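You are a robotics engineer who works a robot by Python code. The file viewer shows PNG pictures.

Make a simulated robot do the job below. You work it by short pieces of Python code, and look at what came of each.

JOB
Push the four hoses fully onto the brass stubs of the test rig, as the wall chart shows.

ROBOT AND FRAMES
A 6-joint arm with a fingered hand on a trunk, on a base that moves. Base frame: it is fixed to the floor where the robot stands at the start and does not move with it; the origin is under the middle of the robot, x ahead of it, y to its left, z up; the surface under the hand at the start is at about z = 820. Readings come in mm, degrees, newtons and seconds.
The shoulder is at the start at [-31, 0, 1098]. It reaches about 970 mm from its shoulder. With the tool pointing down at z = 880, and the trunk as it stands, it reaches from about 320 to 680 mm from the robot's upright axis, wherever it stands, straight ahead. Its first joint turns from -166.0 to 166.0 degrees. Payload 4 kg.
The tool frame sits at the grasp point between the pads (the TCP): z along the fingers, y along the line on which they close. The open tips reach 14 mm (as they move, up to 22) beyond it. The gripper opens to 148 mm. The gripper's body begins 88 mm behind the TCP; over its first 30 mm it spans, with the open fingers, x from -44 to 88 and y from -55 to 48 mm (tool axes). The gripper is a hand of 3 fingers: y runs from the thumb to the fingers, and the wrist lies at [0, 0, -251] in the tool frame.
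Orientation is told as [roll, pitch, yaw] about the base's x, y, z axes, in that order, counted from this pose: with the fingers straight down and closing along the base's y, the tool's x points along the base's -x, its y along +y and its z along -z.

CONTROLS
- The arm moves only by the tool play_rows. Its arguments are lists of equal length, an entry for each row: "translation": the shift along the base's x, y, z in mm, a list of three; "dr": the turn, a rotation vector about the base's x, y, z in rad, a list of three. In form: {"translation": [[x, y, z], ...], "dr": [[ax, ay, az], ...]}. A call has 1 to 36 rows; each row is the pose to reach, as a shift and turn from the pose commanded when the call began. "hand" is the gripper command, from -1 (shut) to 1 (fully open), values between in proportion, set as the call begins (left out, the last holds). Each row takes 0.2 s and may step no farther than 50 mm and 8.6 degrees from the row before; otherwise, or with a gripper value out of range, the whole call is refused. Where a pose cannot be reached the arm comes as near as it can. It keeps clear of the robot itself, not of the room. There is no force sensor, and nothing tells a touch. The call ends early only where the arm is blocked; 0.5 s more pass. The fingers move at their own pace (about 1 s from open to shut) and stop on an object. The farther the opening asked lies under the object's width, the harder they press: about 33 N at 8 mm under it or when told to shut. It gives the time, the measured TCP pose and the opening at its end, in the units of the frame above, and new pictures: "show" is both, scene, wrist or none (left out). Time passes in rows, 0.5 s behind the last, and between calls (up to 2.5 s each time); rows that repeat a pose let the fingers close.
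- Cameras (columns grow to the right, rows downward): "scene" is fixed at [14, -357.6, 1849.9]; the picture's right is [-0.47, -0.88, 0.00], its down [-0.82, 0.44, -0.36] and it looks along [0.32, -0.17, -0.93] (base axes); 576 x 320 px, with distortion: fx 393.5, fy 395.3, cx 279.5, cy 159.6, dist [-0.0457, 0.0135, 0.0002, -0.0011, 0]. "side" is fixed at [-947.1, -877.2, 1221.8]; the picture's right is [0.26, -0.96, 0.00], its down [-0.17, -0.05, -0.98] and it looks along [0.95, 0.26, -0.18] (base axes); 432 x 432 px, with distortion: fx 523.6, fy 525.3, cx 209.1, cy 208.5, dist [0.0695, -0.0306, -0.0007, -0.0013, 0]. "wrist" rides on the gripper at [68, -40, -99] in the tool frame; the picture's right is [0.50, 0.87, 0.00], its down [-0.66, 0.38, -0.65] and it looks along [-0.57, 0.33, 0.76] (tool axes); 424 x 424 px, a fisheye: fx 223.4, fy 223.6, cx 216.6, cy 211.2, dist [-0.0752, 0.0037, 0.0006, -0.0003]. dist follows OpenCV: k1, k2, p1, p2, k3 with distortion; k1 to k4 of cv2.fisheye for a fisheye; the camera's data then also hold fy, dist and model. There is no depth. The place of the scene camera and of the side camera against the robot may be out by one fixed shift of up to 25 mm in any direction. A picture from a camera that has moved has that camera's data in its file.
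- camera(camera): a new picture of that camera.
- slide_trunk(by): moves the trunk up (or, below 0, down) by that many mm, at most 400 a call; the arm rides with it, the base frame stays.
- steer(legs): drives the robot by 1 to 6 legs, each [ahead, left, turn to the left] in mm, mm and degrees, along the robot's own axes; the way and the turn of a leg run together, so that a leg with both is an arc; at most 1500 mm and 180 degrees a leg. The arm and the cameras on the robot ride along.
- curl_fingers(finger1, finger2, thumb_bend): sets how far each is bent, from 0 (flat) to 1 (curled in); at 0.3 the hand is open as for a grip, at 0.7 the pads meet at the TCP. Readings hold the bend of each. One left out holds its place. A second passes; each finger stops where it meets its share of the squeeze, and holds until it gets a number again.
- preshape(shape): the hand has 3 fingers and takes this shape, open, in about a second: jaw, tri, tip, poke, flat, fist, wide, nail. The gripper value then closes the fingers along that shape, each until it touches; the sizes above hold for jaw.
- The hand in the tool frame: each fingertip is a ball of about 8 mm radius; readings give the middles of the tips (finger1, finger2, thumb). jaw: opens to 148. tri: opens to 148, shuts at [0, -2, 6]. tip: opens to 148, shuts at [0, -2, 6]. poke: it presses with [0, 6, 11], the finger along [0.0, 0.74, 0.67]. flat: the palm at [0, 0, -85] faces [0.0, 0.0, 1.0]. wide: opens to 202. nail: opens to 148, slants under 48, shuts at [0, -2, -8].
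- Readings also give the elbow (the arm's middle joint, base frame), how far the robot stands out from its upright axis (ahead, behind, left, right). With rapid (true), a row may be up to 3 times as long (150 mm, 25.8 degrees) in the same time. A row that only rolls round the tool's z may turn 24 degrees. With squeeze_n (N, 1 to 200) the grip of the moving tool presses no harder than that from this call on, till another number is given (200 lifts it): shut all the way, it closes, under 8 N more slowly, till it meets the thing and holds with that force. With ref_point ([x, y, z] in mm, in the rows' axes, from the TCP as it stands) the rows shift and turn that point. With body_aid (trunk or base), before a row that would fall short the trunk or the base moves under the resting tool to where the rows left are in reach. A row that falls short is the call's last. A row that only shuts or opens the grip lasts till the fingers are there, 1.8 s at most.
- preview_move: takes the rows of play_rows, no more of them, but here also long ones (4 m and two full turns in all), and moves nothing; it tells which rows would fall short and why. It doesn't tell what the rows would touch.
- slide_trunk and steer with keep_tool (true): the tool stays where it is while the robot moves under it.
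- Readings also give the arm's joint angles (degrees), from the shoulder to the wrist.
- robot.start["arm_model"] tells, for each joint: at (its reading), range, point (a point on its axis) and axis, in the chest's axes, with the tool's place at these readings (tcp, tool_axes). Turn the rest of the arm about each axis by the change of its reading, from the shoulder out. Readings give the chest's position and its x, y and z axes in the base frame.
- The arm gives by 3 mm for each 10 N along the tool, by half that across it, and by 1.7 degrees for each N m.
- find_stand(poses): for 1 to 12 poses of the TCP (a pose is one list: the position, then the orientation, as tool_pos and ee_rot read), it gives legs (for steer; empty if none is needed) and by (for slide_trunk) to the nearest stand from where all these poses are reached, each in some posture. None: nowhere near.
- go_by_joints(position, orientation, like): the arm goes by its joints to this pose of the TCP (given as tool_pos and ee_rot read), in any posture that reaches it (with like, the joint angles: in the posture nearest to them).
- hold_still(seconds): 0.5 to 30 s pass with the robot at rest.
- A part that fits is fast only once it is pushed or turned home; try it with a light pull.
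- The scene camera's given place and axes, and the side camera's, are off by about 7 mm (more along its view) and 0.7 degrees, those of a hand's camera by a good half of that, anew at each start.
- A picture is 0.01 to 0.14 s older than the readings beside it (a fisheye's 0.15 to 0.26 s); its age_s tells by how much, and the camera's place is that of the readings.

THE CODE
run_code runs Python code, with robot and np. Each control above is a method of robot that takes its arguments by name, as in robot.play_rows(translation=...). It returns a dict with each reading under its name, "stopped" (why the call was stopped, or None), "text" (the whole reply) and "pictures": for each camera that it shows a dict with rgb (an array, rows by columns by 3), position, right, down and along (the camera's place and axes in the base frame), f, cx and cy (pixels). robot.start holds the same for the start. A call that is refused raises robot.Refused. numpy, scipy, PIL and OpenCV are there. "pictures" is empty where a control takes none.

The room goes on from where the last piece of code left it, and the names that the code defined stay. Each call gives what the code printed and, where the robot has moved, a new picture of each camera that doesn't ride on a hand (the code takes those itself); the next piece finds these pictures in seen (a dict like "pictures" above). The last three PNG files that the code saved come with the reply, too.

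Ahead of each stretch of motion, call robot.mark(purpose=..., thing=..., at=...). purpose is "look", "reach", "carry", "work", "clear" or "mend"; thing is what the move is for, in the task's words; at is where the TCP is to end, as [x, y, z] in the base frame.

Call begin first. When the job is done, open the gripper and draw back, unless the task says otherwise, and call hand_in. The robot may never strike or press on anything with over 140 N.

Request:
begin()

```text
The code runs in /workdir/runs/start0.
time: 0.0
tool_pos: [84.9, -377.2, 1148.0]
ee_rot: [0.0, 0.0, 0.0]
gripper_width: 147.7
shape: jaw
bend: [0.3, 0.3, 0.3]
fingertips: [[71.7, 41.0, 6.1], [-71.1, 41.2, 6.4], [-0.4, -81.7, 6.4]]
joint angles: [79.8, 0.4, 0.0, 105.5, 9.2, 72.7, -172.5]
elbow: [34.8, -41.7, 1467.0]
trunk travel left (down, up): [-250.0, 67.0]
robot x, y, heading: [-0.4, 1.0, 0.2]
stands out: [260.0, 293.0, 356.0, 468.0]
chest position: [-60.1, -1.0, 1102.5]
chest axes: [[0.988, 0.0, -0.1542], [0.0, 1.0, 0.0], [0.1542, 0.0, 0.988]]
at 0 s; pictures: scene, side
```

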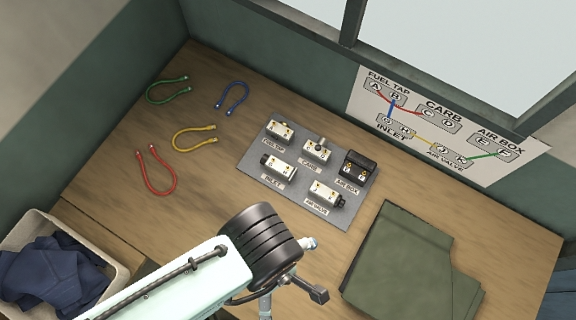

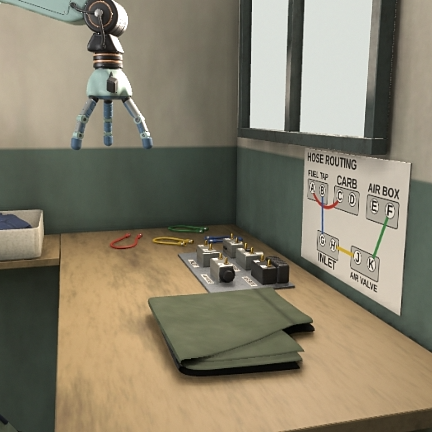

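```python
import numpy as np, cv2
from PIL import Image
st=robot.start
for k,v in st.items():
    if k!='pictures': print(k, v)
for k,p in st['pictures'].items():
    print(k,{a:b for a,b in p.items() if a!='rgb'})
def save(img,name,box=None,s=1):
    if box is not None:
        img=img[box[1]:box[3],box[0]:box[2]]
    img=cv2.resize(img,None,fx=s,fy=s,interpolation=cv2.INTER_CUBIC)
    Image.fromarray(img).save(name)
save(st['pictures']['scene']['rgb'],'a.png',(120,50,400,250),4)
save(st['pictures']['side']['rgb'],'b.png',(90,140,420,330),4)
w=robot.camera(camera='wrist')
print(w.keys())
pw=w['pictures']['wrist']
print({a:b for a,b in pw.items() if a!='rgb'})
save(pw['rgb'],'c.png',None,2)
```

```text
stopped None
text time: 0.0
tool_pos: [84.9, -377.2, 1148.0]
ee_rot: [0.0, 0.0, 0.0]
gripper_width: 147.7
shape: jaw
bend: [0.3, 0.3, 0.3]
fingertips: [[71.7, 41.0, 6.1], [-71.1, 41.2, 6.4], [-0.4, -81.7, 6.4]]
joint angles: [79.8, 0.4, 0.0, 105.5, 9.2, 72.7, -172.5]
elbow: [34.8, -41.7, 1467.0]
trunk travel left (down, up): [-250.0, 67.0]
robot x, y, heading: [-0.4, 1.0, 0.2]
stands out: [260.0, 293.0, 356.0, 468.0]
chest position: [-60.1, -1.0, 1102.5]
chest axes: [[0.988, 0.0, -0.1542], [0.0, 1.0, 0.0], [0.1542, 0.0, 0.988]]
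time 0.0
tool_pos [84.9, -377.2, 1148.0]
ee_rot [0.0, 0.0, 0.0]
gripper_width 147.7
shape jaw
bend [0.3, 0.3, 0.3]
fingertips [[71.7, 41.0, 6.1], [-71.1, 41.2, 6.4], [-0.4, -81.7, 6.4]]
joint angles [79.8, 0.4, 0.0, 105.5, 9.2, 72.7, -172.5]
elbow [34.8, -41.7, 1467.0]
trunk travel left (down, up) [-250.0, 67.0]
robot x, y, heading [-0.4, 1.0, 0.2]
stands out [260.0, 293.0, 356.0, 468.0]
chest position [-60.1, -1.0, 1102.5]
chest axes [[0.988, 0.0, -0.1542], [0.0, 1.0, 0.0], [0.1542, 0.0, 0.988]]
arm_model {'at': [79.84, 0.39, 0.0, 105.53, 9.16, 72.71, -172.46], 'range': [[-164.0, 164.0], [-84.0, 118.0], [0.0, 0.0], [2.0, 147.0], [-164.0, 164.0], [-115.0, 115.0], [-172.0, 172.0]], 'point': [[30.0, 0.0, -167.5], [30.0, 0.0, 0.0], [30.1, -0.8, 112.3], [37.2, -39.9, 374.1], [57.7, -154.9, 380.4], [97.6, -377.3, 315.9], [108.4, -377.3, 246.7]], 'axis': [[0.0, 0.0, -1.0], [0.9843, 0.1763, 0.0], [0.0, 0.0, 0.0], [0.9843, 0.1763, 0.0], [0.1696, -0.9466, -0.2743], [0.9795, 0.1311, 0.1532], [0.1545, 0.0, -0.988]], 'slides': [False, False, False, False, False, False, False], 'tcp': [136.3, -377.3, 68.2], 'tool_axes': [[-0.988, 0.0002, -0.1545], [0.0002, 1.0, 0.0], [0.1545, 0.0, -0.988]]}
scene {'position': array([  14. , -357.6, 1849.9]), 'right': array([-0.4702, -0.8826,  0.    ]), 'down': array([-0.824 ,  0.4389, -0.3584]), 'along': array([ 0.3163, -0.1685, -0.9336]), 'f': 393.5, 'cx': 279.5, 'cy': 159.6, 'fy': 395.3, 'dist': array([-0.0457,  0.0135,  0.0002, -0.0011,  0.    ]), 'model': 'radial', 'age_s': 0.067}
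wrist {'position': array([  15. , -418. , 1247.9]), 'right': array([-4.988e-01,  8.667e-01, -5.000e-04]), 'down': array([0.6553, 0.3775, 0.6542]), 'along': array([ 0.5673,  0.3261, -0.7563]), 'f': 223.4, 'cx': 216.6, 'cy': 211.2, 'fy': 223.6, 'dist': array([-0.0752,  0.0037,  0.0006, -0.0003]), 'model': 'fisheye', 'age_s': 0.211}
side {'position': array([-947.1, -877.2, 1221.8]), 'right': array([ 0.264 , -0.9645,  0.    ]), 'down': array([-0.1713, -0.0469, -0.9841]), 'along': array([ 0.9492,  0.2598, -0.1776]), 'f': 523.6, 'cx': 209.1, 'cy': 208.5, 'fy': 525.3, 'dist': array([ 0.0695, -0.0306, -0.0007, -0.0013,  0.    ]), 'model': 'radial', 'age_s': 0.082}
dict_keys(['stopped', 'text', 'taken', 'pictures'])
{'position': array([  15. , -418. , 1247.9]), 'right': array([-4.988e-01,  8.667e-01, -5.000e-04]), 'down': array([0.6553, 0.3775, 0.6542]), 'along': array([ 0.5673,  0.3261, -0.7563]), 'f': 223.4, 'cx': 216.6, 'cy': 211.2, 'fy': 223.6, 'dist': array([-0.0752,  0.0037,  0.0006, -0.0003]), 'model': 'fisheye', 'age_s': 0.211}
at 0 s; pictures: a.png, b.png, c.png
```

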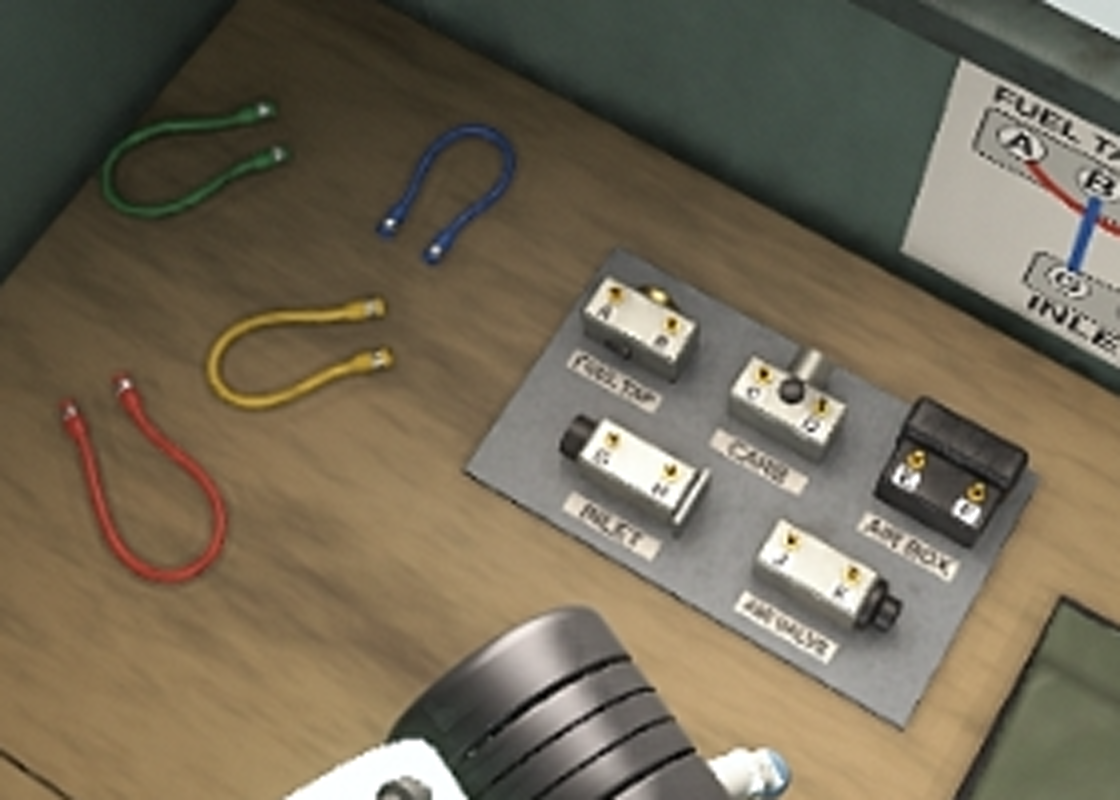

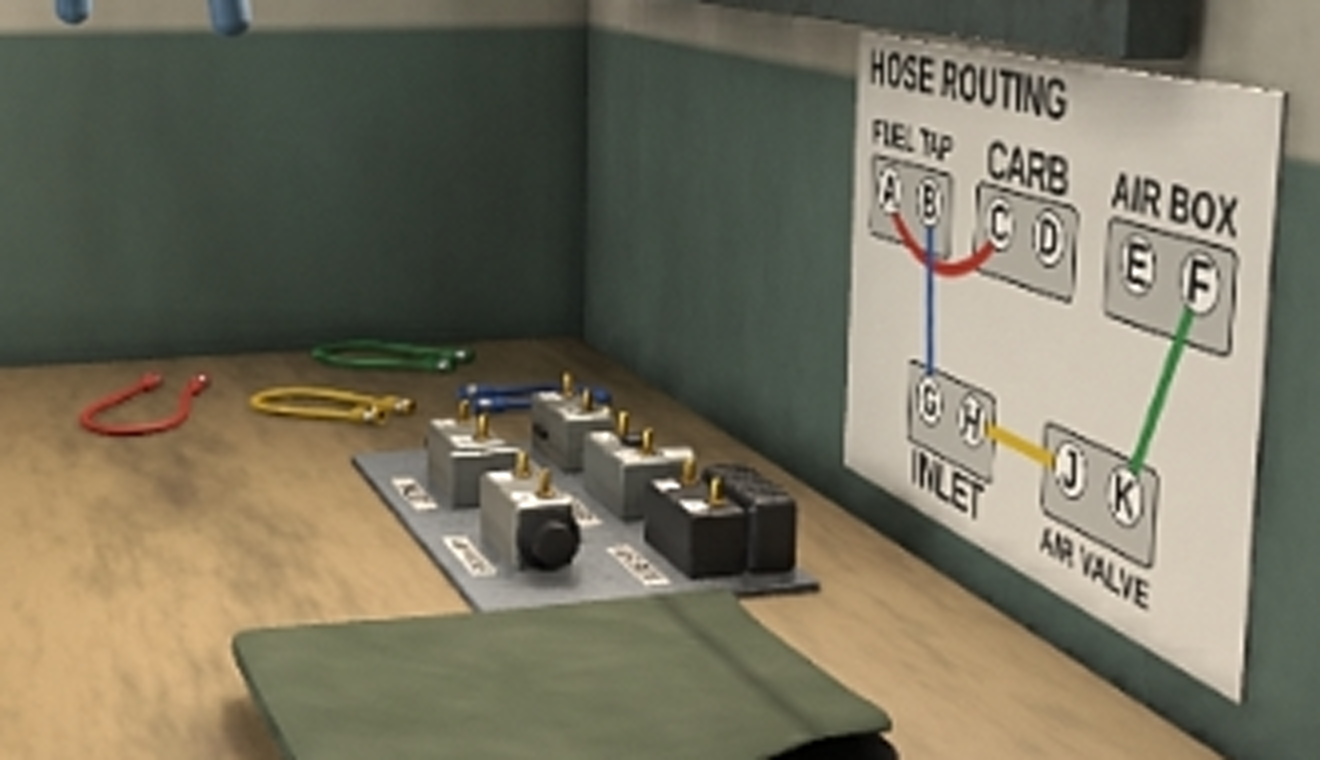

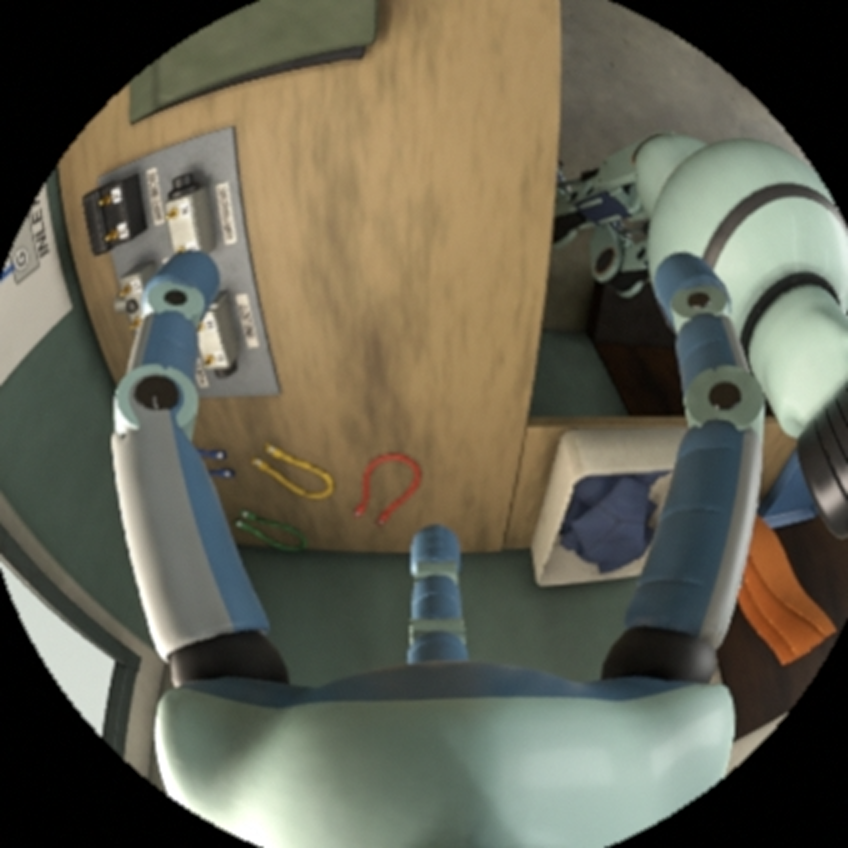

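```python
def ray(p,uv):
    K=np.array([[p['f'],0,p['cx']],[0,p['fy'],p['cy']],[0,0,1.]])
    pts=np.array(uv,float).reshape(-1,1,2)
    if p['model']=='fisheye':
        xd=(pts[:,0,0]-p['cx'])/p['f']; yd=(pts[:,0,1]-p['cy'])/p['fy']
        td=np.hypot(xd,yd); th=td.copy(); k=p['dist']
        for _ in range(30):
            f=th*(1+k[0]*th**2+k[1]*th**4+k[2]*th**6+k[3]*th**8)-td
            df=1+3*k[0]*th**2+5*k[1]*th**4+7*k[2]*th**6+9*k[3]*th**8
            th=th-f/df
        s=np.sin(th)/np.maximum(td,1e-9)
        c=np.stack([xd*s,yd*s,np.cos(th)],1)
    else:
        u=cv2.undistortPoints(pts,K,np.array(p['dist']))[:,0]
        c=np.c_[u,np.ones(len(u))]
    R=np.stack([p['right'],p['down'],p['along']],1)
    d=c@R.T
    d/=np.linalg.norm(d,axis=1,keepdims=True)
    return d[0] if np.ndim(uv)==1 else d
def proj(p,X):
    X=np.array(X,float); one=X.ndim==1; X=X.reshape(-1,3)
    R=np.stack([p['right'],p['down'],p['along']],1)
    c=(X-p['position'])@R
    k=p['dist']
    if p['model']=='fisheye':
        r=np.hypot(c[:,0],c[:,1]); th=np.arctan2(r,c[:,2])
        td=th*(1+k[0]*th**2+k[1]*th**4+k[2]*th**6+k[3]*th**8)
        x=c[:,0]/np.maximum(r,1e-9)*td; y=c[:,1]/np.maximum(r,1e-9)*td
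    else:
        a=c[:,0]/c[:,2]; b=c[:,1]/c[:,2]; r2=a*a+b*b
        g=1+k[0]*r2+k[1]*r2**2+k[4]*r2**3
        x=a*g+2*k[2]*a*b+k[3]*(r2+2*a*a); y=b*g+k[2]*(r2+2*b*b)+2*k[3]*a*b
    o=np.stack([x*p['f']+p['cx'],y*p['fy']+p['cy']],1)
    return o[0] if one else o
def onz(p,uv,z):
    d=ray(p,uv); o=np.array(p['position'])
    if d.ndim==1: return o+d*(z-o[2])/d[2]
    return o+d*((z-o[2])/d[:,2])[:,None]
def tri(obs):
    A=np.zeros((3,3)); b=np.zeros(3)
    for p,uv in obs:
        d=ray(p,uv); M=np.eye(3)-np.outer(d,d); A+=M; b+=M@np.array(p['position'])
    X=np.linalg.solve(A,b)
    return X,[np.round(proj(p,X)-np.array(uv),1) for p,uv in obs]
np.set_printoptions(precision=1,suppress=True,linewidth=160)
S0=st['pictures']['scene']; D0=st['pictures']['side']; W0=pw
def un(uv,box,s): return ((np.array(uv,float)+0.5)/s-0.5+np.array(box[:2]))
sb=(120,50); db=(90,140)
stub_s={'A':(615,293),'B':(672,324),'C':(764,373),'D':(822,406),'E':(917,459),'F':(978,491),'G':(613,439),'H':(671,470),'J':(792,540),'K':(853,573)}
stub_d={'A':(567,376),'B':(587,393),'C':(623,415),'D':(648,431),'E':(690,461),'F':(717,481),'G':(464,403),'H':(483,417),'J':(523,455),'K':(546,473)}
for k in stub_s:
    X,e=tri([(S0,un(stub_s[k],sb,4)),(D0,un(stub_d[k],db,4))]); print(k,X,e)
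ends={'g1':(272,109),'g2':(287,152),'b1':(385,233),'b2':(431,260),'y1':(384,306),'y2':(391,356),'r1':(67,402),'r2':(120,375)}
for k,v in ends.items(): print(k,onz(S0,un(v,sb,4),826))
for k,v in {'pl1':(465,470),'pl2':(617,248),'pl3':(1042,478),'pl4':(905,728)}.items(): print(k,onz(S0,un(v,sb,4),824))
for v in [(189,40),(565,235),(60,197),(150,258),(535,315)]: print(v,onz(S0,v,820))
for v in [(560,20),(553,250),(527,425),(502,550),(236,127),(278,395)]: print('w',v,onz(W0,un(v,(0,0),2),820))
save(S0['rgb'],'a.png',(130,65,260,205),8)
save(S0['rgb'],'b.png',(230,105,390,240),8)
save(D0['rgb'],'c.png',(100,215,300,300),7)
```

```text
A [ 437.7 -563.6  895.6] [array([-0.3,  0.4]), array([ 0.5, -0.2])]
B [ 400.  -586.5  893.8] [array([-0.5,  0.5]), array([ 0.6, -0.2])]
C [ 339.7 -623.1  895.5] [array([-0.4,  0.4]), array([ 0.6, -0.2])]
D [ 301.7 -645.8  895.7] [array([-0.2,  0.2]), array([ 0.3, -0.1])]
E [ 241.2 -682.1  894.9] [array([-0.1,  0.1]), array([ 0.2, -0.1])]
F [ 203.8 -704.6  895. ] [array([-0.3,  0.3]), array([ 0.5, -0.2])]
G [ 346.  -514.5  894.6] [array([-0.2,  0.2]), array([ 0.3, -0.1])]
H [ 309.3 -537.4  895.5] [array([-0.2,  0.2]), array([ 0.3, -0.1])]
J [ 232.2 -583.1  893.9] [array([-0.2,  0.2]), array([ 0.3, -0.1])]
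K [ 195.1 -606.1  894.5] [array([-0.2,  0.2]), array([ 0.3, -0.1])]
g1 [ 729.3 -421.9  826. ]
g2 [ 689.2 -417.1  826. ]
b1 [ 591.9 -453.6  826. ]
b2 [ 555.9 -474.   826. ]
y1 [ 538.4 -428.2  826. ]
y2 [ 500.3 -416.2  826. ]
r1 [ 576.3 -198.8  826. ]
r2 [ 577.9 -239.7  826. ]
pl1 [ 398.8 -425.5  824. ]
pl2 [ 501.7 -598.7  824. ]
pl3 [ 205.3 -776.2  824. ]
pl4 [ 102.4 -601.7  824. ]
(189, 40) [ 858.2 -480.1  820. ]
(565, 235) [ -185.5 -1116.4   820. ]
(60, 197) [549.   37.8 820. ]
(150, 258) [ 281.2 -122.4  820. ]
(535, 315) [-300.  -911.3  820. ]
w (560, 20) [-152.2 -378.8  820. ]
w (553, 250) [  73.3 -244.3  820. ]
w (527, 425) [ 278.8 -127.   820. ]
w (502, 550) [534.4  21.  820. ]
w (236, 127) [  99.8 -593.8  820. ]
w (278, 395) [ 393.8 -427.3  820. ]
at 0 s; pictures: a.png, b.png, c.png
```

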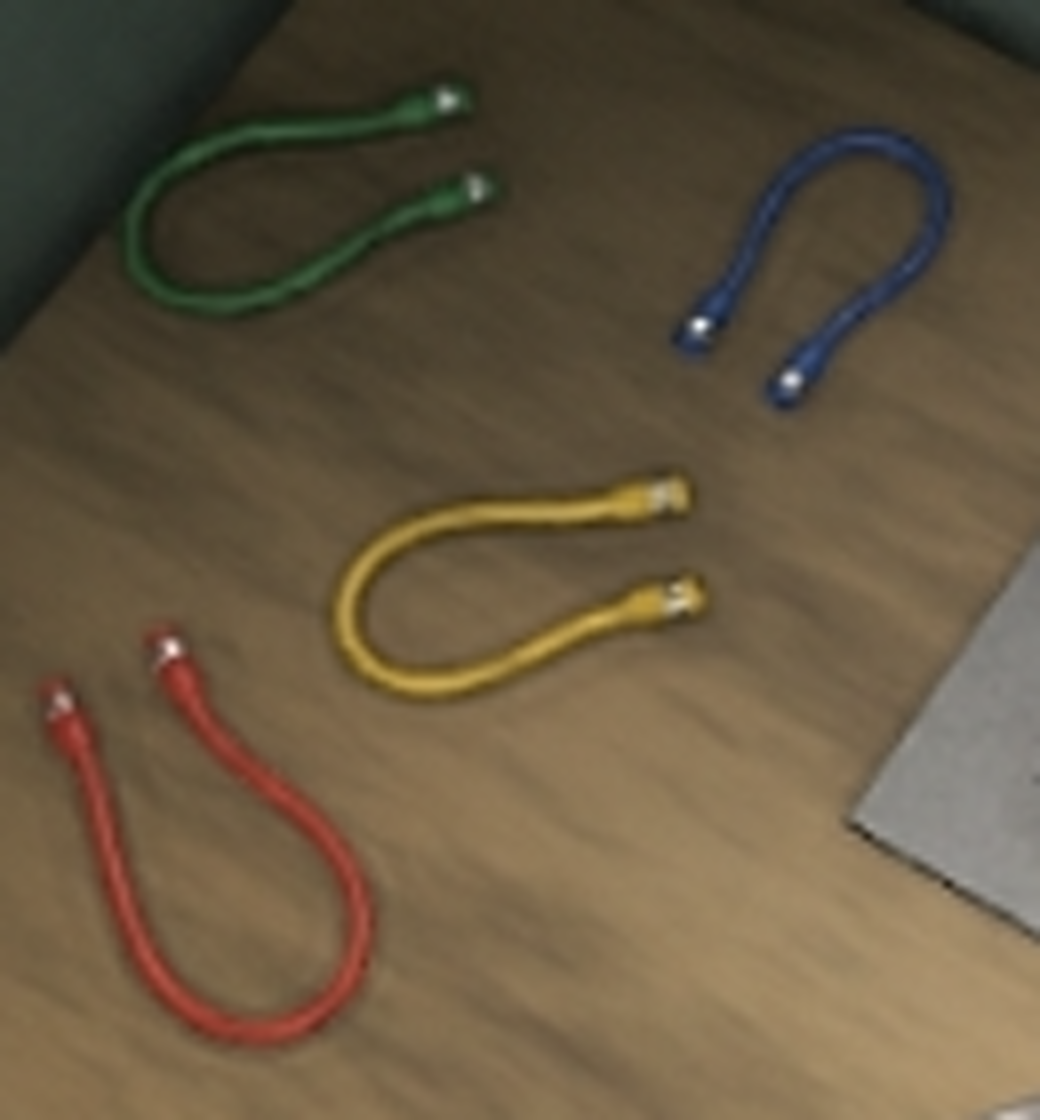

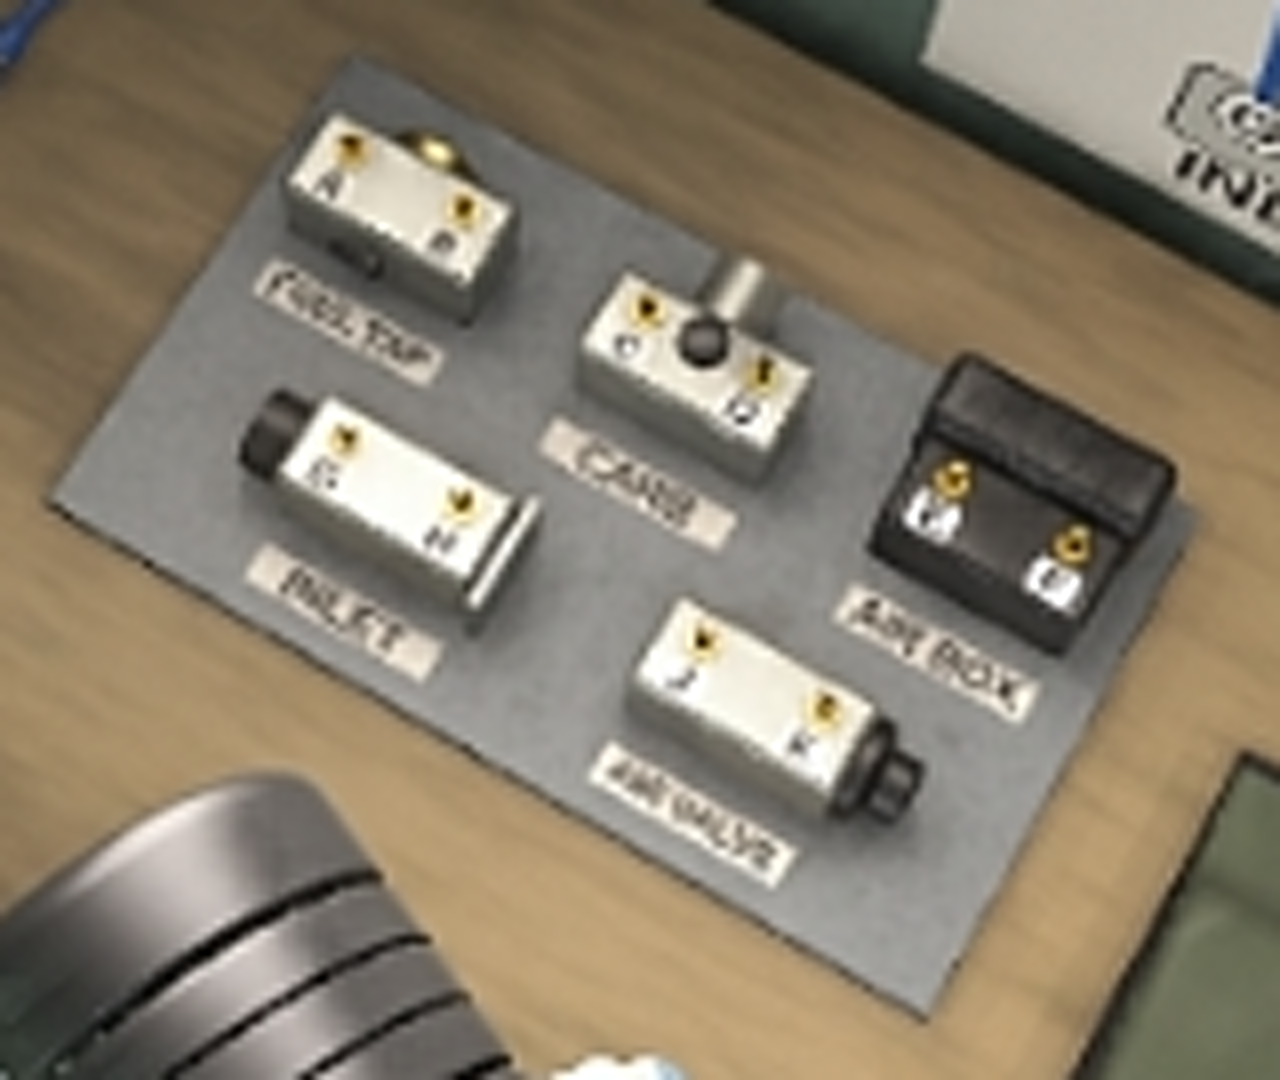

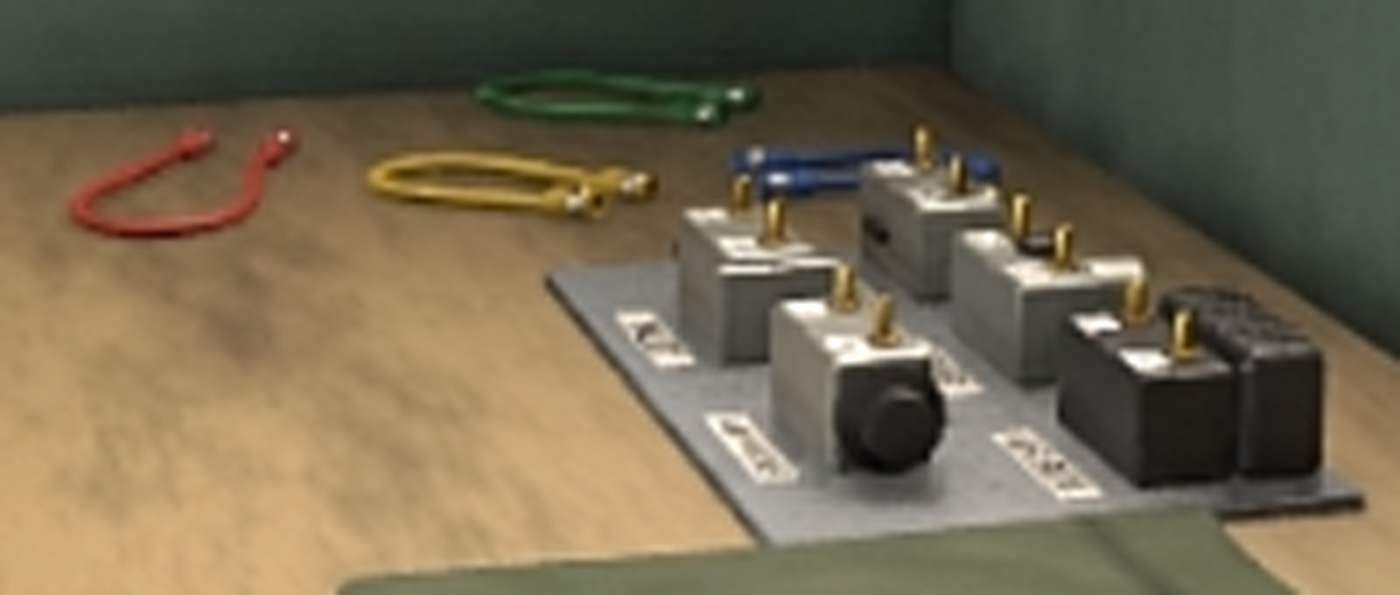

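```python
from scipy.spatial.transform import Rotation as Rot, Slerp
from scipy.optimize import least_squares
R0=np.diag([-1.,1,-1])
def e2R(e): return Rot.from_euler('xyz',e,degrees=True).as_matrix()@R0
def R2e(R): return Rot.from_matrix(R@R0).as_euler('xyz',degrees=True)
def nrm(v): v=np.array(v,float); return v/np.linalg.norm(v)
def rv(v): return Rot.from_rotvec(v).as_matrix()
AM=st['arm_model']
def chest(r): return np.array(r['chest position']),np.array(r['chest axes']).T
def fk(q,ch):
    R=np.eye(3); t=np.zeros(3); pts=[]
    for i in range(7):
        p=np.array(AM['point'][i]); a=np.array(AM['axis'][i])
        pts.append(R@p+t)
        if np.linalg.norm(a)<.5: continue
        Ri=rv(nrm(a)*np.radians(q[i]-AM['at'][i]))
        t=t+R@(p-Ri@p); R=R@Ri
    P=R@np.array(AM['tcp'])+t; Rt=R@np.array(AM['tool_axes']).T
    c,Rc=ch
    return Rc@P+c,Rc@Rt,np.array(pts)@Rc.T+c
IDX=[0,1,3,4,5,6]
LO=np.array(AM['range'])[IDX,0]; HI=np.array(AM['range'])[IDX,1]
def ik(P,R,q0,ch,bound=False):
    def f(x):
        q=np.zeros(7); q[IDX]=x
        p,Rt,_=fk(q,ch)
        return np.r_[p-P,200*Rot.from_matrix(Rt@R.T).as_rotvec()]
    x0=np.array(q0,float)[IDX]
    s=least_squares(f,np.clip(x0,LO+.01,HI-.01),bounds=(LO,HI)) if bound else least_squares(f,x0)
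    q=np.zeros(7); q[IDX]=s.x
    return q,np.linalg.norm(s.fun)
CH=chest(st)
print(fk(st['joint angles'],CH))
ang=np.radians(31.1)
EU=np.array([np.cos(ang),np.sin(ang),0]); EV=np.array([np.sin(ang),-np.cos(ang),0]); EZ=np.array([0,0,1.])
def uvz(P): P=np.array(P); return np.stack([P@EU,P@EV,P@EZ],-1)
def xyz(u,v,z): return u*EU+v*EV+z*EZ
def az(a): return np.array([np.cos(np.radians(a)),np.sin(np.radians(a)),0])
def Rpick(a,th):
    d=az(a); t=np.radians(th)
    z=d*np.sin(t)-EZ*np.cos(t); y=-d*np.cos(t)-EZ*np.sin(t)
    return np.stack([np.cross(y,z),y,z],1)
def Rins(a,ph):
    d=az(a); t=np.radians(ph)
    z=d*np.sin(t)-EZ*np.cos(t); y=d*np.cos(t)+EZ*np.sin(t)
    return np.stack([np.cross(y,z),y,z],1)
STUB={k:tri([(S0,un(stub_s[k],sb,4)),(D0,un(stub_d[k],db,4))])[0] for k in stub_s}
for k in STUB: print(k,uvz(STUB[k]))
b8=(130,65)
cuf={'g1':((472,97),(400,113)),'g2':((501,186),(425,207)),'b1':((685,350),(722,292)),'b2':((778,403),(818,347)),'y1':((692,493),(612,503)),'y2':((706,594),(625,610)),'r1':((50,680),(78,755)),'r2':((157,626),(190,697))}
CUF={}
for k,(a,b) in cuf.items():
    A=onz(S0,un(a,b8,8),827);B=onz(S0,un(b,b8,8),827); d=A-B
    CUF[k]=(A,np.degrees(np.arctan2(d[1],d[0])))
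    print(k,A,uvz(A),np.linalg.norm(d),CUF[k][1])
for k in ['r1','r2','y1','y2']:
    A,a=CUF[k]
    for q0 in ([20,20,0,100,0,40,160],[20,20,0,100,90,60,90]):
        q,e=ik(A-20*az(a),Rpick(a,50),q0,CH); print(k,q,e,uvz(fk(q,CH)[2][[3,5]]).tolist())
for k in 'ACBFGK':
    q,e=ik(STUB[k]+[0,0,5],Rins(-59,40),[60,20,0,100,0,40,0],CH); print(k,q,e)
print(robot.find_stand(poses=[list(CUF['g2'][0])+list(R2e(Rpick(CUF['g2'][1],0)))])['text'])
print(robot.find_stand(poses=[list(CUF['b2'][0])+list(R2e(Rpick(CUF['b2'][1],0)))])['text'])
save(W0['rgb'],'a.png',(250,40,424,300),4)
```

```text
(array([  85.6, -378.4, 1148.9]), array([[-1., -0.,  0.],
       [-0.,  1., -0.],
       [-0., -0., -1.]]), array([[ -56.3,   -1. ,  932.4],
       [ -30.5,   -1. , 1097.9],
       [ -13. ,   -1.8, 1208.8],
       [  34.4,  -41. , 1466.4],
       [  55.7, -155.9, 1469.5],
       [  85.3, -378.3, 1399.6],
       [  85.4, -378.4, 1329.6]]))
A [ 83.6 708.7 895.6]
B [ 39.5 708.8 893.8]
C [-31.  709.  895.5]
D [-75.3 708.8 895.7]
E [-145.8  708.6  894.9]
F [-189.5  708.6  895. ]
G [ 30.6 619.3 894.6]
H [-12.8 619.9 895.5]
J [-102.4  619.2  893.9]
K [-146.   619.8  894.5]
g1 [ 727.9 -424.7  827. ] [403.9 739.6 827. ] 27.712260872652923 -103.53932173260445
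g2 [ 686.8 -418.9  827. ] [371.7 713.5 827. ] 29.229151955929385 -100.25176570165128
b1 [ 591.  -451.1  827. ] [273.  691.5 827. ] 27.018898199068047 124.99436628696124
b2 [ 555.2 -472.   827. ] [231.6 690.9 827. ] 26.628986870446198 121.33456744820963
y1 [ 537.1 -429.2  827. ] [238.2 644.9 827. ] 28.875568233425426 -110.22384997420588
y2 [ 498.7 -417.   827. ] [211.6 614.7 827. ] 29.109519025749016 -105.83168094481861
r1 [ 578.2 -198.2  827. ] [392.7 468.3 827. ] 31.38928647539711 -2.3117456082634598
r2 [ 579.6 -239.3  827. ] [372.7 504.3 827. ] 30.97996707834385 0.8508902088807756
r1 [ 24.7  41.7   0.  114.8 -32.6 -37.8 195. ] 1.2480172519681696e-10 [[160.11551845599624, 233.29922962687087, 1310.314375928949], [215.73344728055977, 351.5223548046701, 988.1446144801432]]
r1 [ 24.7  41.7   0.  114.8 147.5  37.9  14.9] 3.4728821341265103e-13 [[160.0997366727148, 233.30277941310123, 1310.3240992640704], [215.71342514421386, 351.5590401290929, 988.148770707852]]
r2 [ 30.5  43.7   0.  109.5 -46.6 -37.7 202.3] 3.5787838598420467e-13 [[139.4244726409547, 254.73990250616123, 1301.1672718994748], [189.53679883970818, 397.4567105300779, 988.1425850168052]]
r2 [ 30.5  43.7   0.  109.5 133.4  37.7  22.3] 3.9293917116227537e-13 [[139.3937170686333, 254.75099316923993, 1301.1776785174436], [189.52229678206783, 397.49526150700547, 988.1507994919303]]
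y1 [ 19.4  67.9   0.   47.6 -52.   68.3 296.8] 5.499386030226985e-13 [[213.5518610919172, 270.1782206409311, 1149.4090411519514], [403.7532845300044, 512.4117395290511, 988.1315069669369]]
y1 [ 19.4  67.9   0.   47.7 128.  -68.3 116.8] 3.416939365066693e-13 [[213.52481434353277, 270.19549448781646, 1149.4395169132818], [403.7420326762974, 512.4384720931735, 988.1618824004217]]
y2 [ 19.5  58.1   0.   70.  -59.2  58.3 306.3] 3.1260236493044466e-11 [[206.3311654114147, 257.6605573139121, 1212.117012156569], [366.52705465911106, 469.86897478588384, 988.1325953988113]]
y2 [ 19.5  58.1   0.   70.  120.8 -58.2 126.3] 3.913867463190535e-13 [[206.29646967268278, 257.68198914619967, 1212.1366192680257], [366.5235760961506, 469.8999050629613, 988.16079321496]]
A [ 48.1  42.8   0.   87.5 -24.6   5.1  37.4] 3.4076343653309197e-13
C [  59.5   43.     0.    90.1 -108.8   -6.3  113.6] 1.9764214693582908e-13
B [52.4 42.7  0.  89.2 17.7  3.1 -7.9] 3.7132518291795037e-13
F [  75.1   48.1    0.    84.2 -106.7  -17.5  100.8] 3.8848973892228773e-13
G [ 52.2  33.2   0.  109.9  -5.7  -8.2  15.6] 1.2177425542073385e-09
K [ 73.1  37.2   0.  107.3 -64.7 -17.1  58.5] 2.181856803229856e-13
legs: None
by: None
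legs: None
by: None
at 0 s; pictures: scene, side, a.png
```

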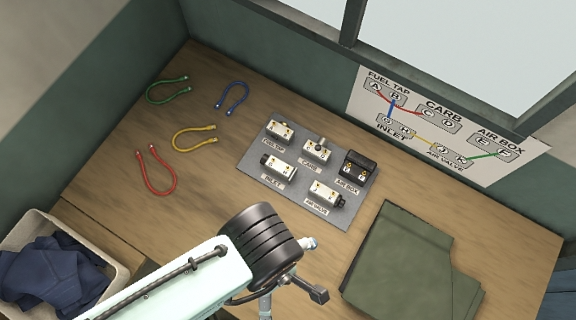

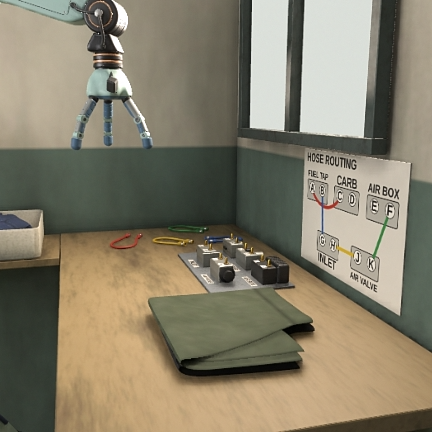

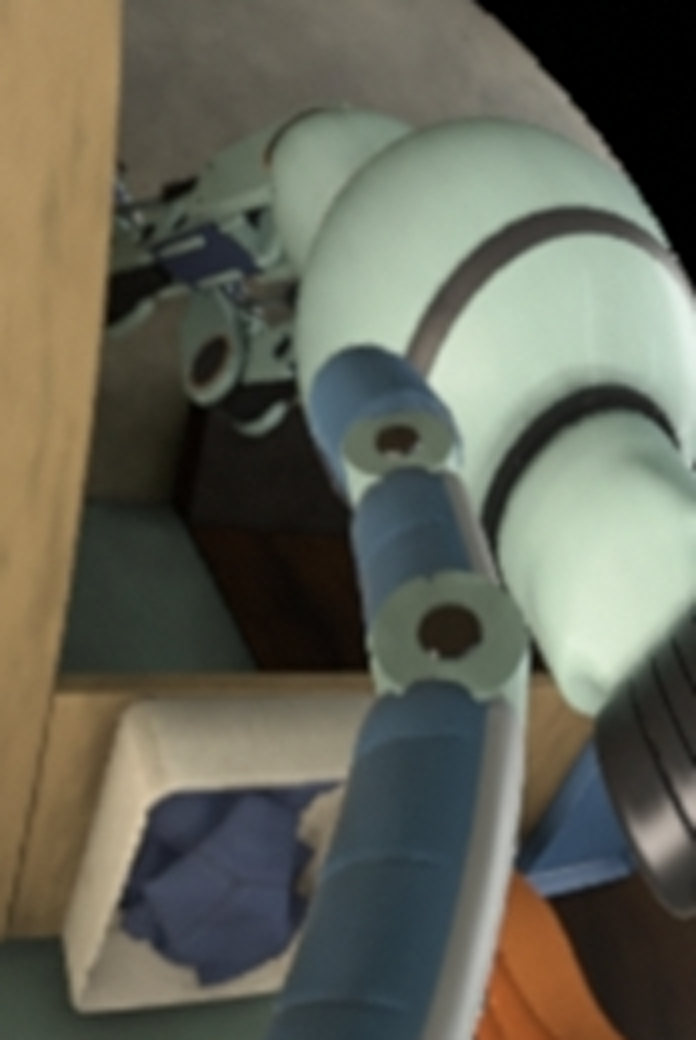

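```python
def pose(P,R): return [float(x) for x in list(P)+list(R2e(R))]
for k in ['b1','b2','g1','g2']:
    A,a=CUF[k]
    for th in (-45,-30,-15,0,20):
        for fl in (0,180):
            R=Rpick(a,th)@rv([0,0,np.radians(fl)])
            print(k,th,fl,robot.find_stand(poses=[pose(A-20*az(a),R)])['text'].replace('\n',' '))
CP=np.array(st['tool_pos']); CR=e2R(st['ee_rot'])
for k in ['b2','g2']:
    A,a=CUF[k]
    R=Rpick(a,0)
    r=robot.preview_move(translation=[list(A-20*az(a)-CP)],dr=[list(Rot.from_matrix(R@CR.T).as_rotvec())])
    print(r['text'])
```

```text
b1 -45 0 legs: [] by: 0.0
b1 -45 180 legs: [] by: 0.0
b1 -30 0 legs: [] by: 0.0
b1 -30 180 legs: [] by: 0.0
b1 -15 0 legs: None by: None
b1 -15 180 legs: None by: None
b1 0 0 legs: None by: None
b1 0 180 legs: None by: None
b1 20 0 legs: None by: None
b1 20 180 legs: None by: None
b2 -45 0 legs: [] by: 0.0
b2 -45 180 legs: [] by: 0.0
b2 -30 0 legs: [] by: 0.0
b2 -30 180 legs: [] by: 0.0
b2 -15 0 legs: None by: None
b2 -15 180 legs: None by: None
b2 0 0 legs: None by: None
b2 0 180 legs: None by: None
b2 20 0 legs: None by: None
b2 20 180 legs: None by: None
g1 -45 0 legs: None by: None
g1 -45 180 legs: None by: None
g1 -30 0 legs: None by: None
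g1 -30 180 legs: None by: None
g1 -15 0 legs: None by: None
g1 -15 180 legs: None by: None
g1 0 0 legs: None by: None
g1 0 180 legs: None by: None
g1 20 0 legs: None by: None
g1 20 180 legs: None by: None
g2 -45 0 legs: None by: None
g2 -45 180 legs: None by: None
g2 -30 0 legs: None by: None
g2 -30 180 legs: None by: None
g2 -15 0 legs: None by: None
g2 -15 180 legs: None by: None
g2 0 0 legs: None by: None
g2 0 180 legs: None by: None
g2 20 0 legs: None by: None
g2 20 180 legs: None by: None
would fall short: row 1 (row 1: the arm is stretched; short by 63.0 mm and 15.0 degrees; no clear posture reaches the last pose from here; it does with the base 71.0 mm ahead and -71.0 to the left; it does with the tool turned by [-7.0, -29.0, 0.0] degrees about the base axes; with body_aid the robot looks for a place from which the rows are in reach)
fingertips at the last pose, as now bent (base frame): [[647.0, -487.0, 822.0], [526.0, -561.0, 822.0], [523.0, -419.0, 822.0]]
would fall short: row 1 (row 1: the arm is stretched; short by 131.0 mm and 1.0 degrees; no clear posture reaches the last pose from here; it does with the base 200.0 mm ahead and 0.0 to the left; with body_aid the robot looks for a place from which the rows are in reach)
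fingertips at the last pose, as now bent (base frame): [[628.0, -346.0, 822.0], [767.0, -372.0, 822.0], [676.0, -480.0, 822.0]]
at 0 s; pictures: scene, side
```

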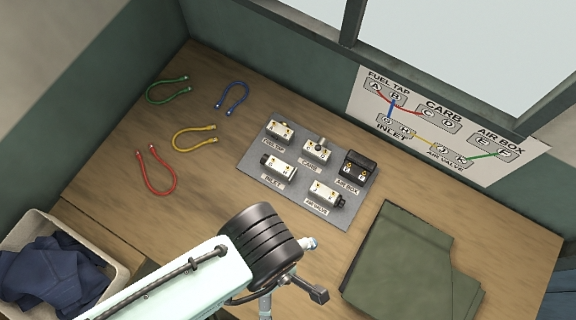

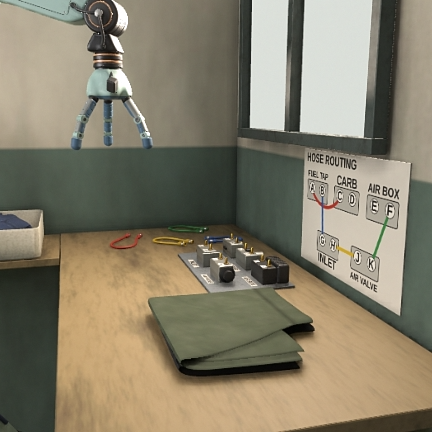

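```python
LOG=[]; Q=np.array(st['joint angles']); LAST=st
def angle(Ra,Rb): return np.degrees(np.linalg.norm(Rot.from_matrix(Ra@Rb.T).as_rotvec()))
def rows(poses):
    return ([[float(x) for x in (P-CP)] for P,R in poses],[[float(x) for x in Rot.from_matrix(R@CR.T).as_rotvec()] for P,R in poses])
def upd(r,tag=''):
    global Q,CH,LAST
    LAST=r; Q=np.array(r['joint angles']); CH=chest(r)
    mp=np.array(r['tool_pos']); mr=e2R(r['ee_rot'])
    print(f"t={r['time']} stop={r['stopped']} pos={mp} err={mp-CP} rot_err={np.degrees(Rot.from_matrix(mr@CR.T).as_rotvec())} q={Q} w={r['gripper_width']} bend={r['bend']} tips={r['fingertips']} chest={r['chest position']}")
def play(poses,**kw):
    global CP,CR
    t,d=rows(poses)
    r=robot.play_rows(translation=t,dr=d,**kw)
    CP,CR=np.array(poses[-1][0],float),poses[-1][1].copy()
    upd(r)
    if r['stopped']: print(r['text'])
    return r
def snap(tag):
    p=robot.camera(camera='wrist')['pictures']['wrist']
    e=dict(tag=tag,p=p,CP=CP.copy(),CR=CR.copy(),MP=np.array(LAST['tool_pos']),MR=e2R(LAST['ee_rot']),tips=np.array(LAST['fingertips']),q=Q.copy(),ch=CH)
    LOG.append(e); print('snap',len(LOG)-1,tag,'cam in tool',e['MR'].T@(p['position']-e['MP']))
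    return e
LOG.append(dict(tag='start',p=W0,CP=CP.copy(),CR=CR.copy(),MP=CP.copy(),MR=CR.copy(),tips=np.array(st['fingertips']),q=Q.copy(),ch=CH))
def resample(dense,vmax=40,wmax=7.5,ease=True,nmin=1):
    # dense: list of (P,R); gives rows evenly spaced in a mixed measure, eased at both ends
    c=[0]
    for (P0,Ra),(P1,Rb) in zip(dense[:-1],dense[1:]):
        c.append(c[-1]+max(np.linalg.norm(P1-P0)/vmax,angle(Ra,Rb)/wmax,1e-9))
    c=np.array(c); T=c[-1]
    n=max(int(np.ceil(T))+(2 if ease else 0),nmin)
    w=np.ones(n)
    if ease and n>=4: w[[0,-1]]=0.35; w[[1,-2]]=0.75
    s=np.cumsum(w)/w.sum()*T
    sl=Slerp(c,Rot.from_matrix([R for P,R in dense])); Ps=np.array([P for P,R in dense])
    s=np.clip(s,0,T)
    return [(np.array([np.interp(x,c,Ps[:,i]) for i in range(3)]),sl(x).as_matrix()) for x in s]
def lin(P0,Ra,P1,Rb,n=30):
    v=Rot.from_matrix(Rb@Ra.T).as_rotvec()
    return [(P0+(P1-P0)*s,rv(v*s)@Ra) for s in np.linspace(0,1,n)]
def wristpath(q0,q1,Pf,n=40):
    out=[];qs=[]; q=np.array(q0,float)
    for s in np.linspace(0,1,n):
        q[4:]=np.array(q0)[4:]*(1-s)+np.array(q1)[4:]*s
        def f(x):
            qq=q.copy(); qq[[0,1,3]]=x; return fk(qq,CH)[0]-Pf(s)
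        q[[0,1,3]]=least_squares(f,q[[0,1,3]]).x
        P,R,_=fk(q,CH); out.append((P,R)); qs.append(q.copy())
    return out,qs
def track(poses,q0=None,pr=True,every=1):
    q=Q.copy() if q0 is None else np.array(q0,float); out=[]
    for i,(P,R) in enumerate(poses):
        q,e=ik(P,R,q,CH); pts=fk(q,CH)[2]; out.append(q)
        if pr and (i%every==0 or i==len(poses)-1): print(i,'tcp',uvz(P),'z',uvz(R[:,2])*10,'q',q,'e %.1f'%e,'wrist',uvz(pts[5]),'elb',uvz(pts[3]))
    return out
CAMT=np.array([69.9,-40.8,-99.9]); CAMR=R0.T@np.stack([W0['right'],W0['down'],W0['along']],1)
def simcam(P,R):
    p=dict(W0); Rc=R@CAMR; p['position']=P+R@CAMT; p['right'],p['down'],p['along']=Rc.T; return p
A,a=CUF['r1']
Rg=Rpick(a,50); Ph=A-20*az(a)+np.array([-25,0,75])
qh,e=ik(Ph,Rg,[24.7,41.7,0,114.8,147.5,37.9,14.9],CH); print(qh,e)
q0,_=ik(CP,CR,Q,CH)
P0=CP.copy()
dense,qs=wristpath(q0,qh,lambda s:P0+(Ph-P0)*s+np.array([0,0,50])*np.sin(np.pi*s))
path=resample(dense); print(len(path))
track(path,every=2)
for i,(P,R) in enumerate(path):
    if i%2==0: print(i,proj(simcam(P,R),STUB['C']),proj(simcam(P,R),A),angle(R,CR))
```

```text
[ 26.8  29.5   0.  121.6 140.2  34.1  21.6] 4.462768655865854e-11
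40
0 tcp [-117.7  367.6 1147.2] z [  0.2   0.1 -10. ] q [  79.9    0.     0.   106.3   10.4   72.2 -170.6] e 0.0 wrist [-122.1  365.  1397.8] elb [   9.2   50.5 1466.7]
2 tcp [ -95.5  371.2 1143. ] z [ 1.   0.6 -9.9] q [  80.1   -1.2    0.   108.7   16.5   70.4 -161.6] e 0.0 wrist [-121.   355.4 1391.9] elb [  12.    43.2 1467.6]
4 tcp [ -70.4  375.3 1138. ] z [ 1.9  1.2 -9.7] q [  80.1   -2.3    0.   111.6   23.4   68.4 -151.4] e 0.0 wrist [-119.   345.6 1382.1] elb [  14.7   36.4 1468.3]
6 tcp [ -45.5  379.3 1132.6] z [ 2.8  1.7 -9.5] q [  79.8   -3.1    0.   114.6   30.2   66.4 -141.2] e 0.0 wrist [-115.6  337.1 1369.6] elb [  16.8   31.3 1468.8]
8 tcp [ -20.8  383.3 1126.6] z [ 3.6  2.1 -9.1] q [  79.1   -3.7    0.   117.7   37.    64.4 -131.2] e 0.0 wrist [-110.7  330.1 1354.5] elb [  18.2   28.2 1469. ]
10 tcp [   3.8  387.3 1119.9] z [ 4.3  2.5 -8.7] q [  77.9   -3.8    0.   120.8   43.7   62.4 -121.2] e 0.0 wrist [-104.   324.8 1337.4] elb [  18.9   27.3 1469. ]
12 tcp [  28.1  391.3 1112.2] z [ 4.9  2.8 -8.2] q [  76.2   -3.6    0.   123.6   50.4   60.4 -111.3] e 0.0 wrist [ -95.4  321.  1318.8] elb [  18.7   28.9 1468.8]
14 tcp [  52.4  395.2 1103.5] z [ 5.5  3.  -7.8] q [  74.1   -2.9    0.   126.3   57.1   58.5 -101.4] e 0.0 wrist [ -84.7  318.8 1299. ] elb [  18.1   33.1 1468.4]
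16 tcp [  76.6  399.2 1093.7] z [ 5.9  3.2 -7.4] q [ 71.4  -1.9   0.  128.6  63.8  56.5 -91.5] e 0.0 wrist [ -71.8  318.  1278.8] elb [  17.4   40.  1467.5]
18 tcp [ 100.9  403.1 1082.6] z [ 6.3  3.4 -7. ] q [ 68.3  -0.4   0.  130.6  70.4  54.6 -81.7] e 0.0 wrist [ -56.7  318.5 1258.3] elb [  17.    49.6 1466. ]
20 tcp [ 125.2  407.1 1070.3] z [ 6.6  3.5 -6.7] q [ 64.8   1.4   0.  132.   77.1  52.6 -71.8] e 0.0 wrist [ -39.6  319.9 1237.9] elb [  17.7   61.7 1463.6]
22 tcp [ 149.6  411.  1056.5] z [ 6.8  3.6 -6.4] q [ 60.9   3.6   0.  133.   83.8  50.6 -61.8] e 0.0 wrist [ -20.3  321.9 1217.9] elb [  20.    75.8 1460.1]
24 tcp [ 174.3  415.1 1041.4] z [ 6.9  3.6 -6.3] q [ 56.8   6.1   0.  133.5  90.6  48.6 -51.8] e 0.0 wrist [   1.   324.4 1198.2] elb [  24.5   91.4 1455.2]
26 tcp [ 199.2  419.1 1024.9] z [ 7.   3.7 -6.1] q [ 52.4   8.8   0.  133.5  97.5  46.6 -41.7] e 0.0 wrist [  24.1  327.1 1178.9] elb [  31.6  108.  1448.7]
28 tcp [ 224.4  423.2 1007. ] z [ 7.   3.7 -6.1] q [ 48.   11.8   0.  132.9 104.4  44.6 -31.4] e 0.0 wrist [  49.   329.8 1159.8] elb [  41.5  124.9 1440.5]
30 tcp [249.9 427.4 987.8] z [ 7.   3.8 -6.1] q [ 43.6  15.    0.  131.8 111.4  42.5 -21.1] e 0.0 wrist [  75.5  332.4 1140.9] elb [  54.2  141.3 1430.5]
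32 tcp [275.6 431.5 967.6] z [ 6.9  3.9 -6.2] q [ 39.2  18.4   0.  130.1 118.5  40.5 -10.6] e 0.0 wrist [ 103.4  334.6 1121.9] elb [  69.5  156.7 1418.7]
34 tcp [301.5 435.7 946.6] z [ 6.7  4.  -6.2] q [ 34.9  21.9   0.  127.9 125.6  38.4  -0.1] e 0.0 wrist [ 132.5  336.4 1102.8] elb [  87.   170.5 1405. ]
36 tcp [327.4 440.  924.9] z [ 6.6  4.1 -6.3] q [ 30.8  25.5   0.  125.1 132.8  36.3  10.5] e 0.0 wrist [ 162.3  337.7 1083.5] elb [ 106.2  182.4 1389.5]
38 tcp [350.1 443.6 905.8] z [ 6.4  4.2 -6.4] q [ 27.5  28.8   0.  122.3 139.   34.5  19.7] e 0.0 wrist [ 189.   338.5 1066.5] elb [ 123.8  191.  1374.6]
39 tcp [354.6 444.4 902. ] z [ 6.4  4.2 -6.4] q [ 26.8  29.5   0.  121.6 140.2  34.1  21.6] e 0.0 wrist [ 194.3  338.6 1063.2] elb [ 127.4  192.6 1371.5]
0 [ 66.7 168.5] [196.4 261.9] 2.565807519448389
2 [ 82.3 169.6] [230.6 242.5] 15.386085393474456
4 [ 95.2 171. ] [262.8 215. ] 29.99287005710299
6 [103.2 174.7] [285.7 183.2] 44.51379806983621
8 [108.3 182.7] [297.6 149.5] 58.91317924940264
10 [112.9 196.1] [298.1 117. ] 73.16040023177264
12 [120.5 214.7] [287.6  88.9] 87.23250943979893
14 [133.7 236.9] [268.7  68.4] 101.11748646404244
16 [154.3 260.3] [245.3  57.8] 114.81700619330024
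18 [182.9 281.9] [221.8  57.1] 128.34746545501434
20 [218.7 299.3] [202.2  64.9] 141.73864479043363
22 [260.2 310.5] [189.1  78.2] 155.03015996617702
24 [305.5 314.1] [183.  94.] 168.26629511301255
26 [352.4 309.1] [183.3 109.7] 178.51017305006405
28 [398.8 295.1] [188.6 123.9] 165.26471990585244
30 [442.5 271.4] [197.2 135.7] 151.97813378214855
32 [480.7 237.5] [207.7 145.1] 138.65385454106104
34 [509.5 192.5] [219.3 152.2] 125.32591116871492
36 [522.2 136.2] [231.2 157.3] 112.06848259044054
38 [510.4  80. ] [241.5 160.2] 100.6252719422455
at 0 s; pictures: none, as the robot has not moved
```

```python
A,a=CUF['r1']
robot.mark(purpose='reach',thing='red hose',at=[float(x) for x in A-20*az(a)])
seg1=resample(dense[:19]); print(len(seg1))
t,d=rows(seg1); print(robot.preview_move(translation=t,dr=d)['text'])
r=play(seg1)
e=snap('way1'); save(e['p']['rgb'],'a.png',None,2.5)
```

```text
20
every row is in reach
fingertips at the last pose, as now bent (base frame): [[346.0, -257.0, 1134.0], [295.0, -376.0, 1076.0], [246.0, -250.0, 1033.0]]
t=4.5 stop=None pos=[ 292.2 -296.9 1086.6] err=[ 0.4 -2.7  2.5] rot_err=[-0.1 -0.1 -0.1] q=[ 68.9  -0.5   0.  129.8  69.5  55.1 -82.6] w=147.7 bend=[0.3, 0.3, 0.3] tips=[[71.7, 41.0, 6.1], [-71.1, 41.2, 6.4], [-0.4, -81.7, 6.4]] chest=[-60.1, -1.0, 1102.5]
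snap 1 way1 cam in tool [ 69.8 -40.  -99.4]
at 4 s; pictures: scene, side, a.png
```

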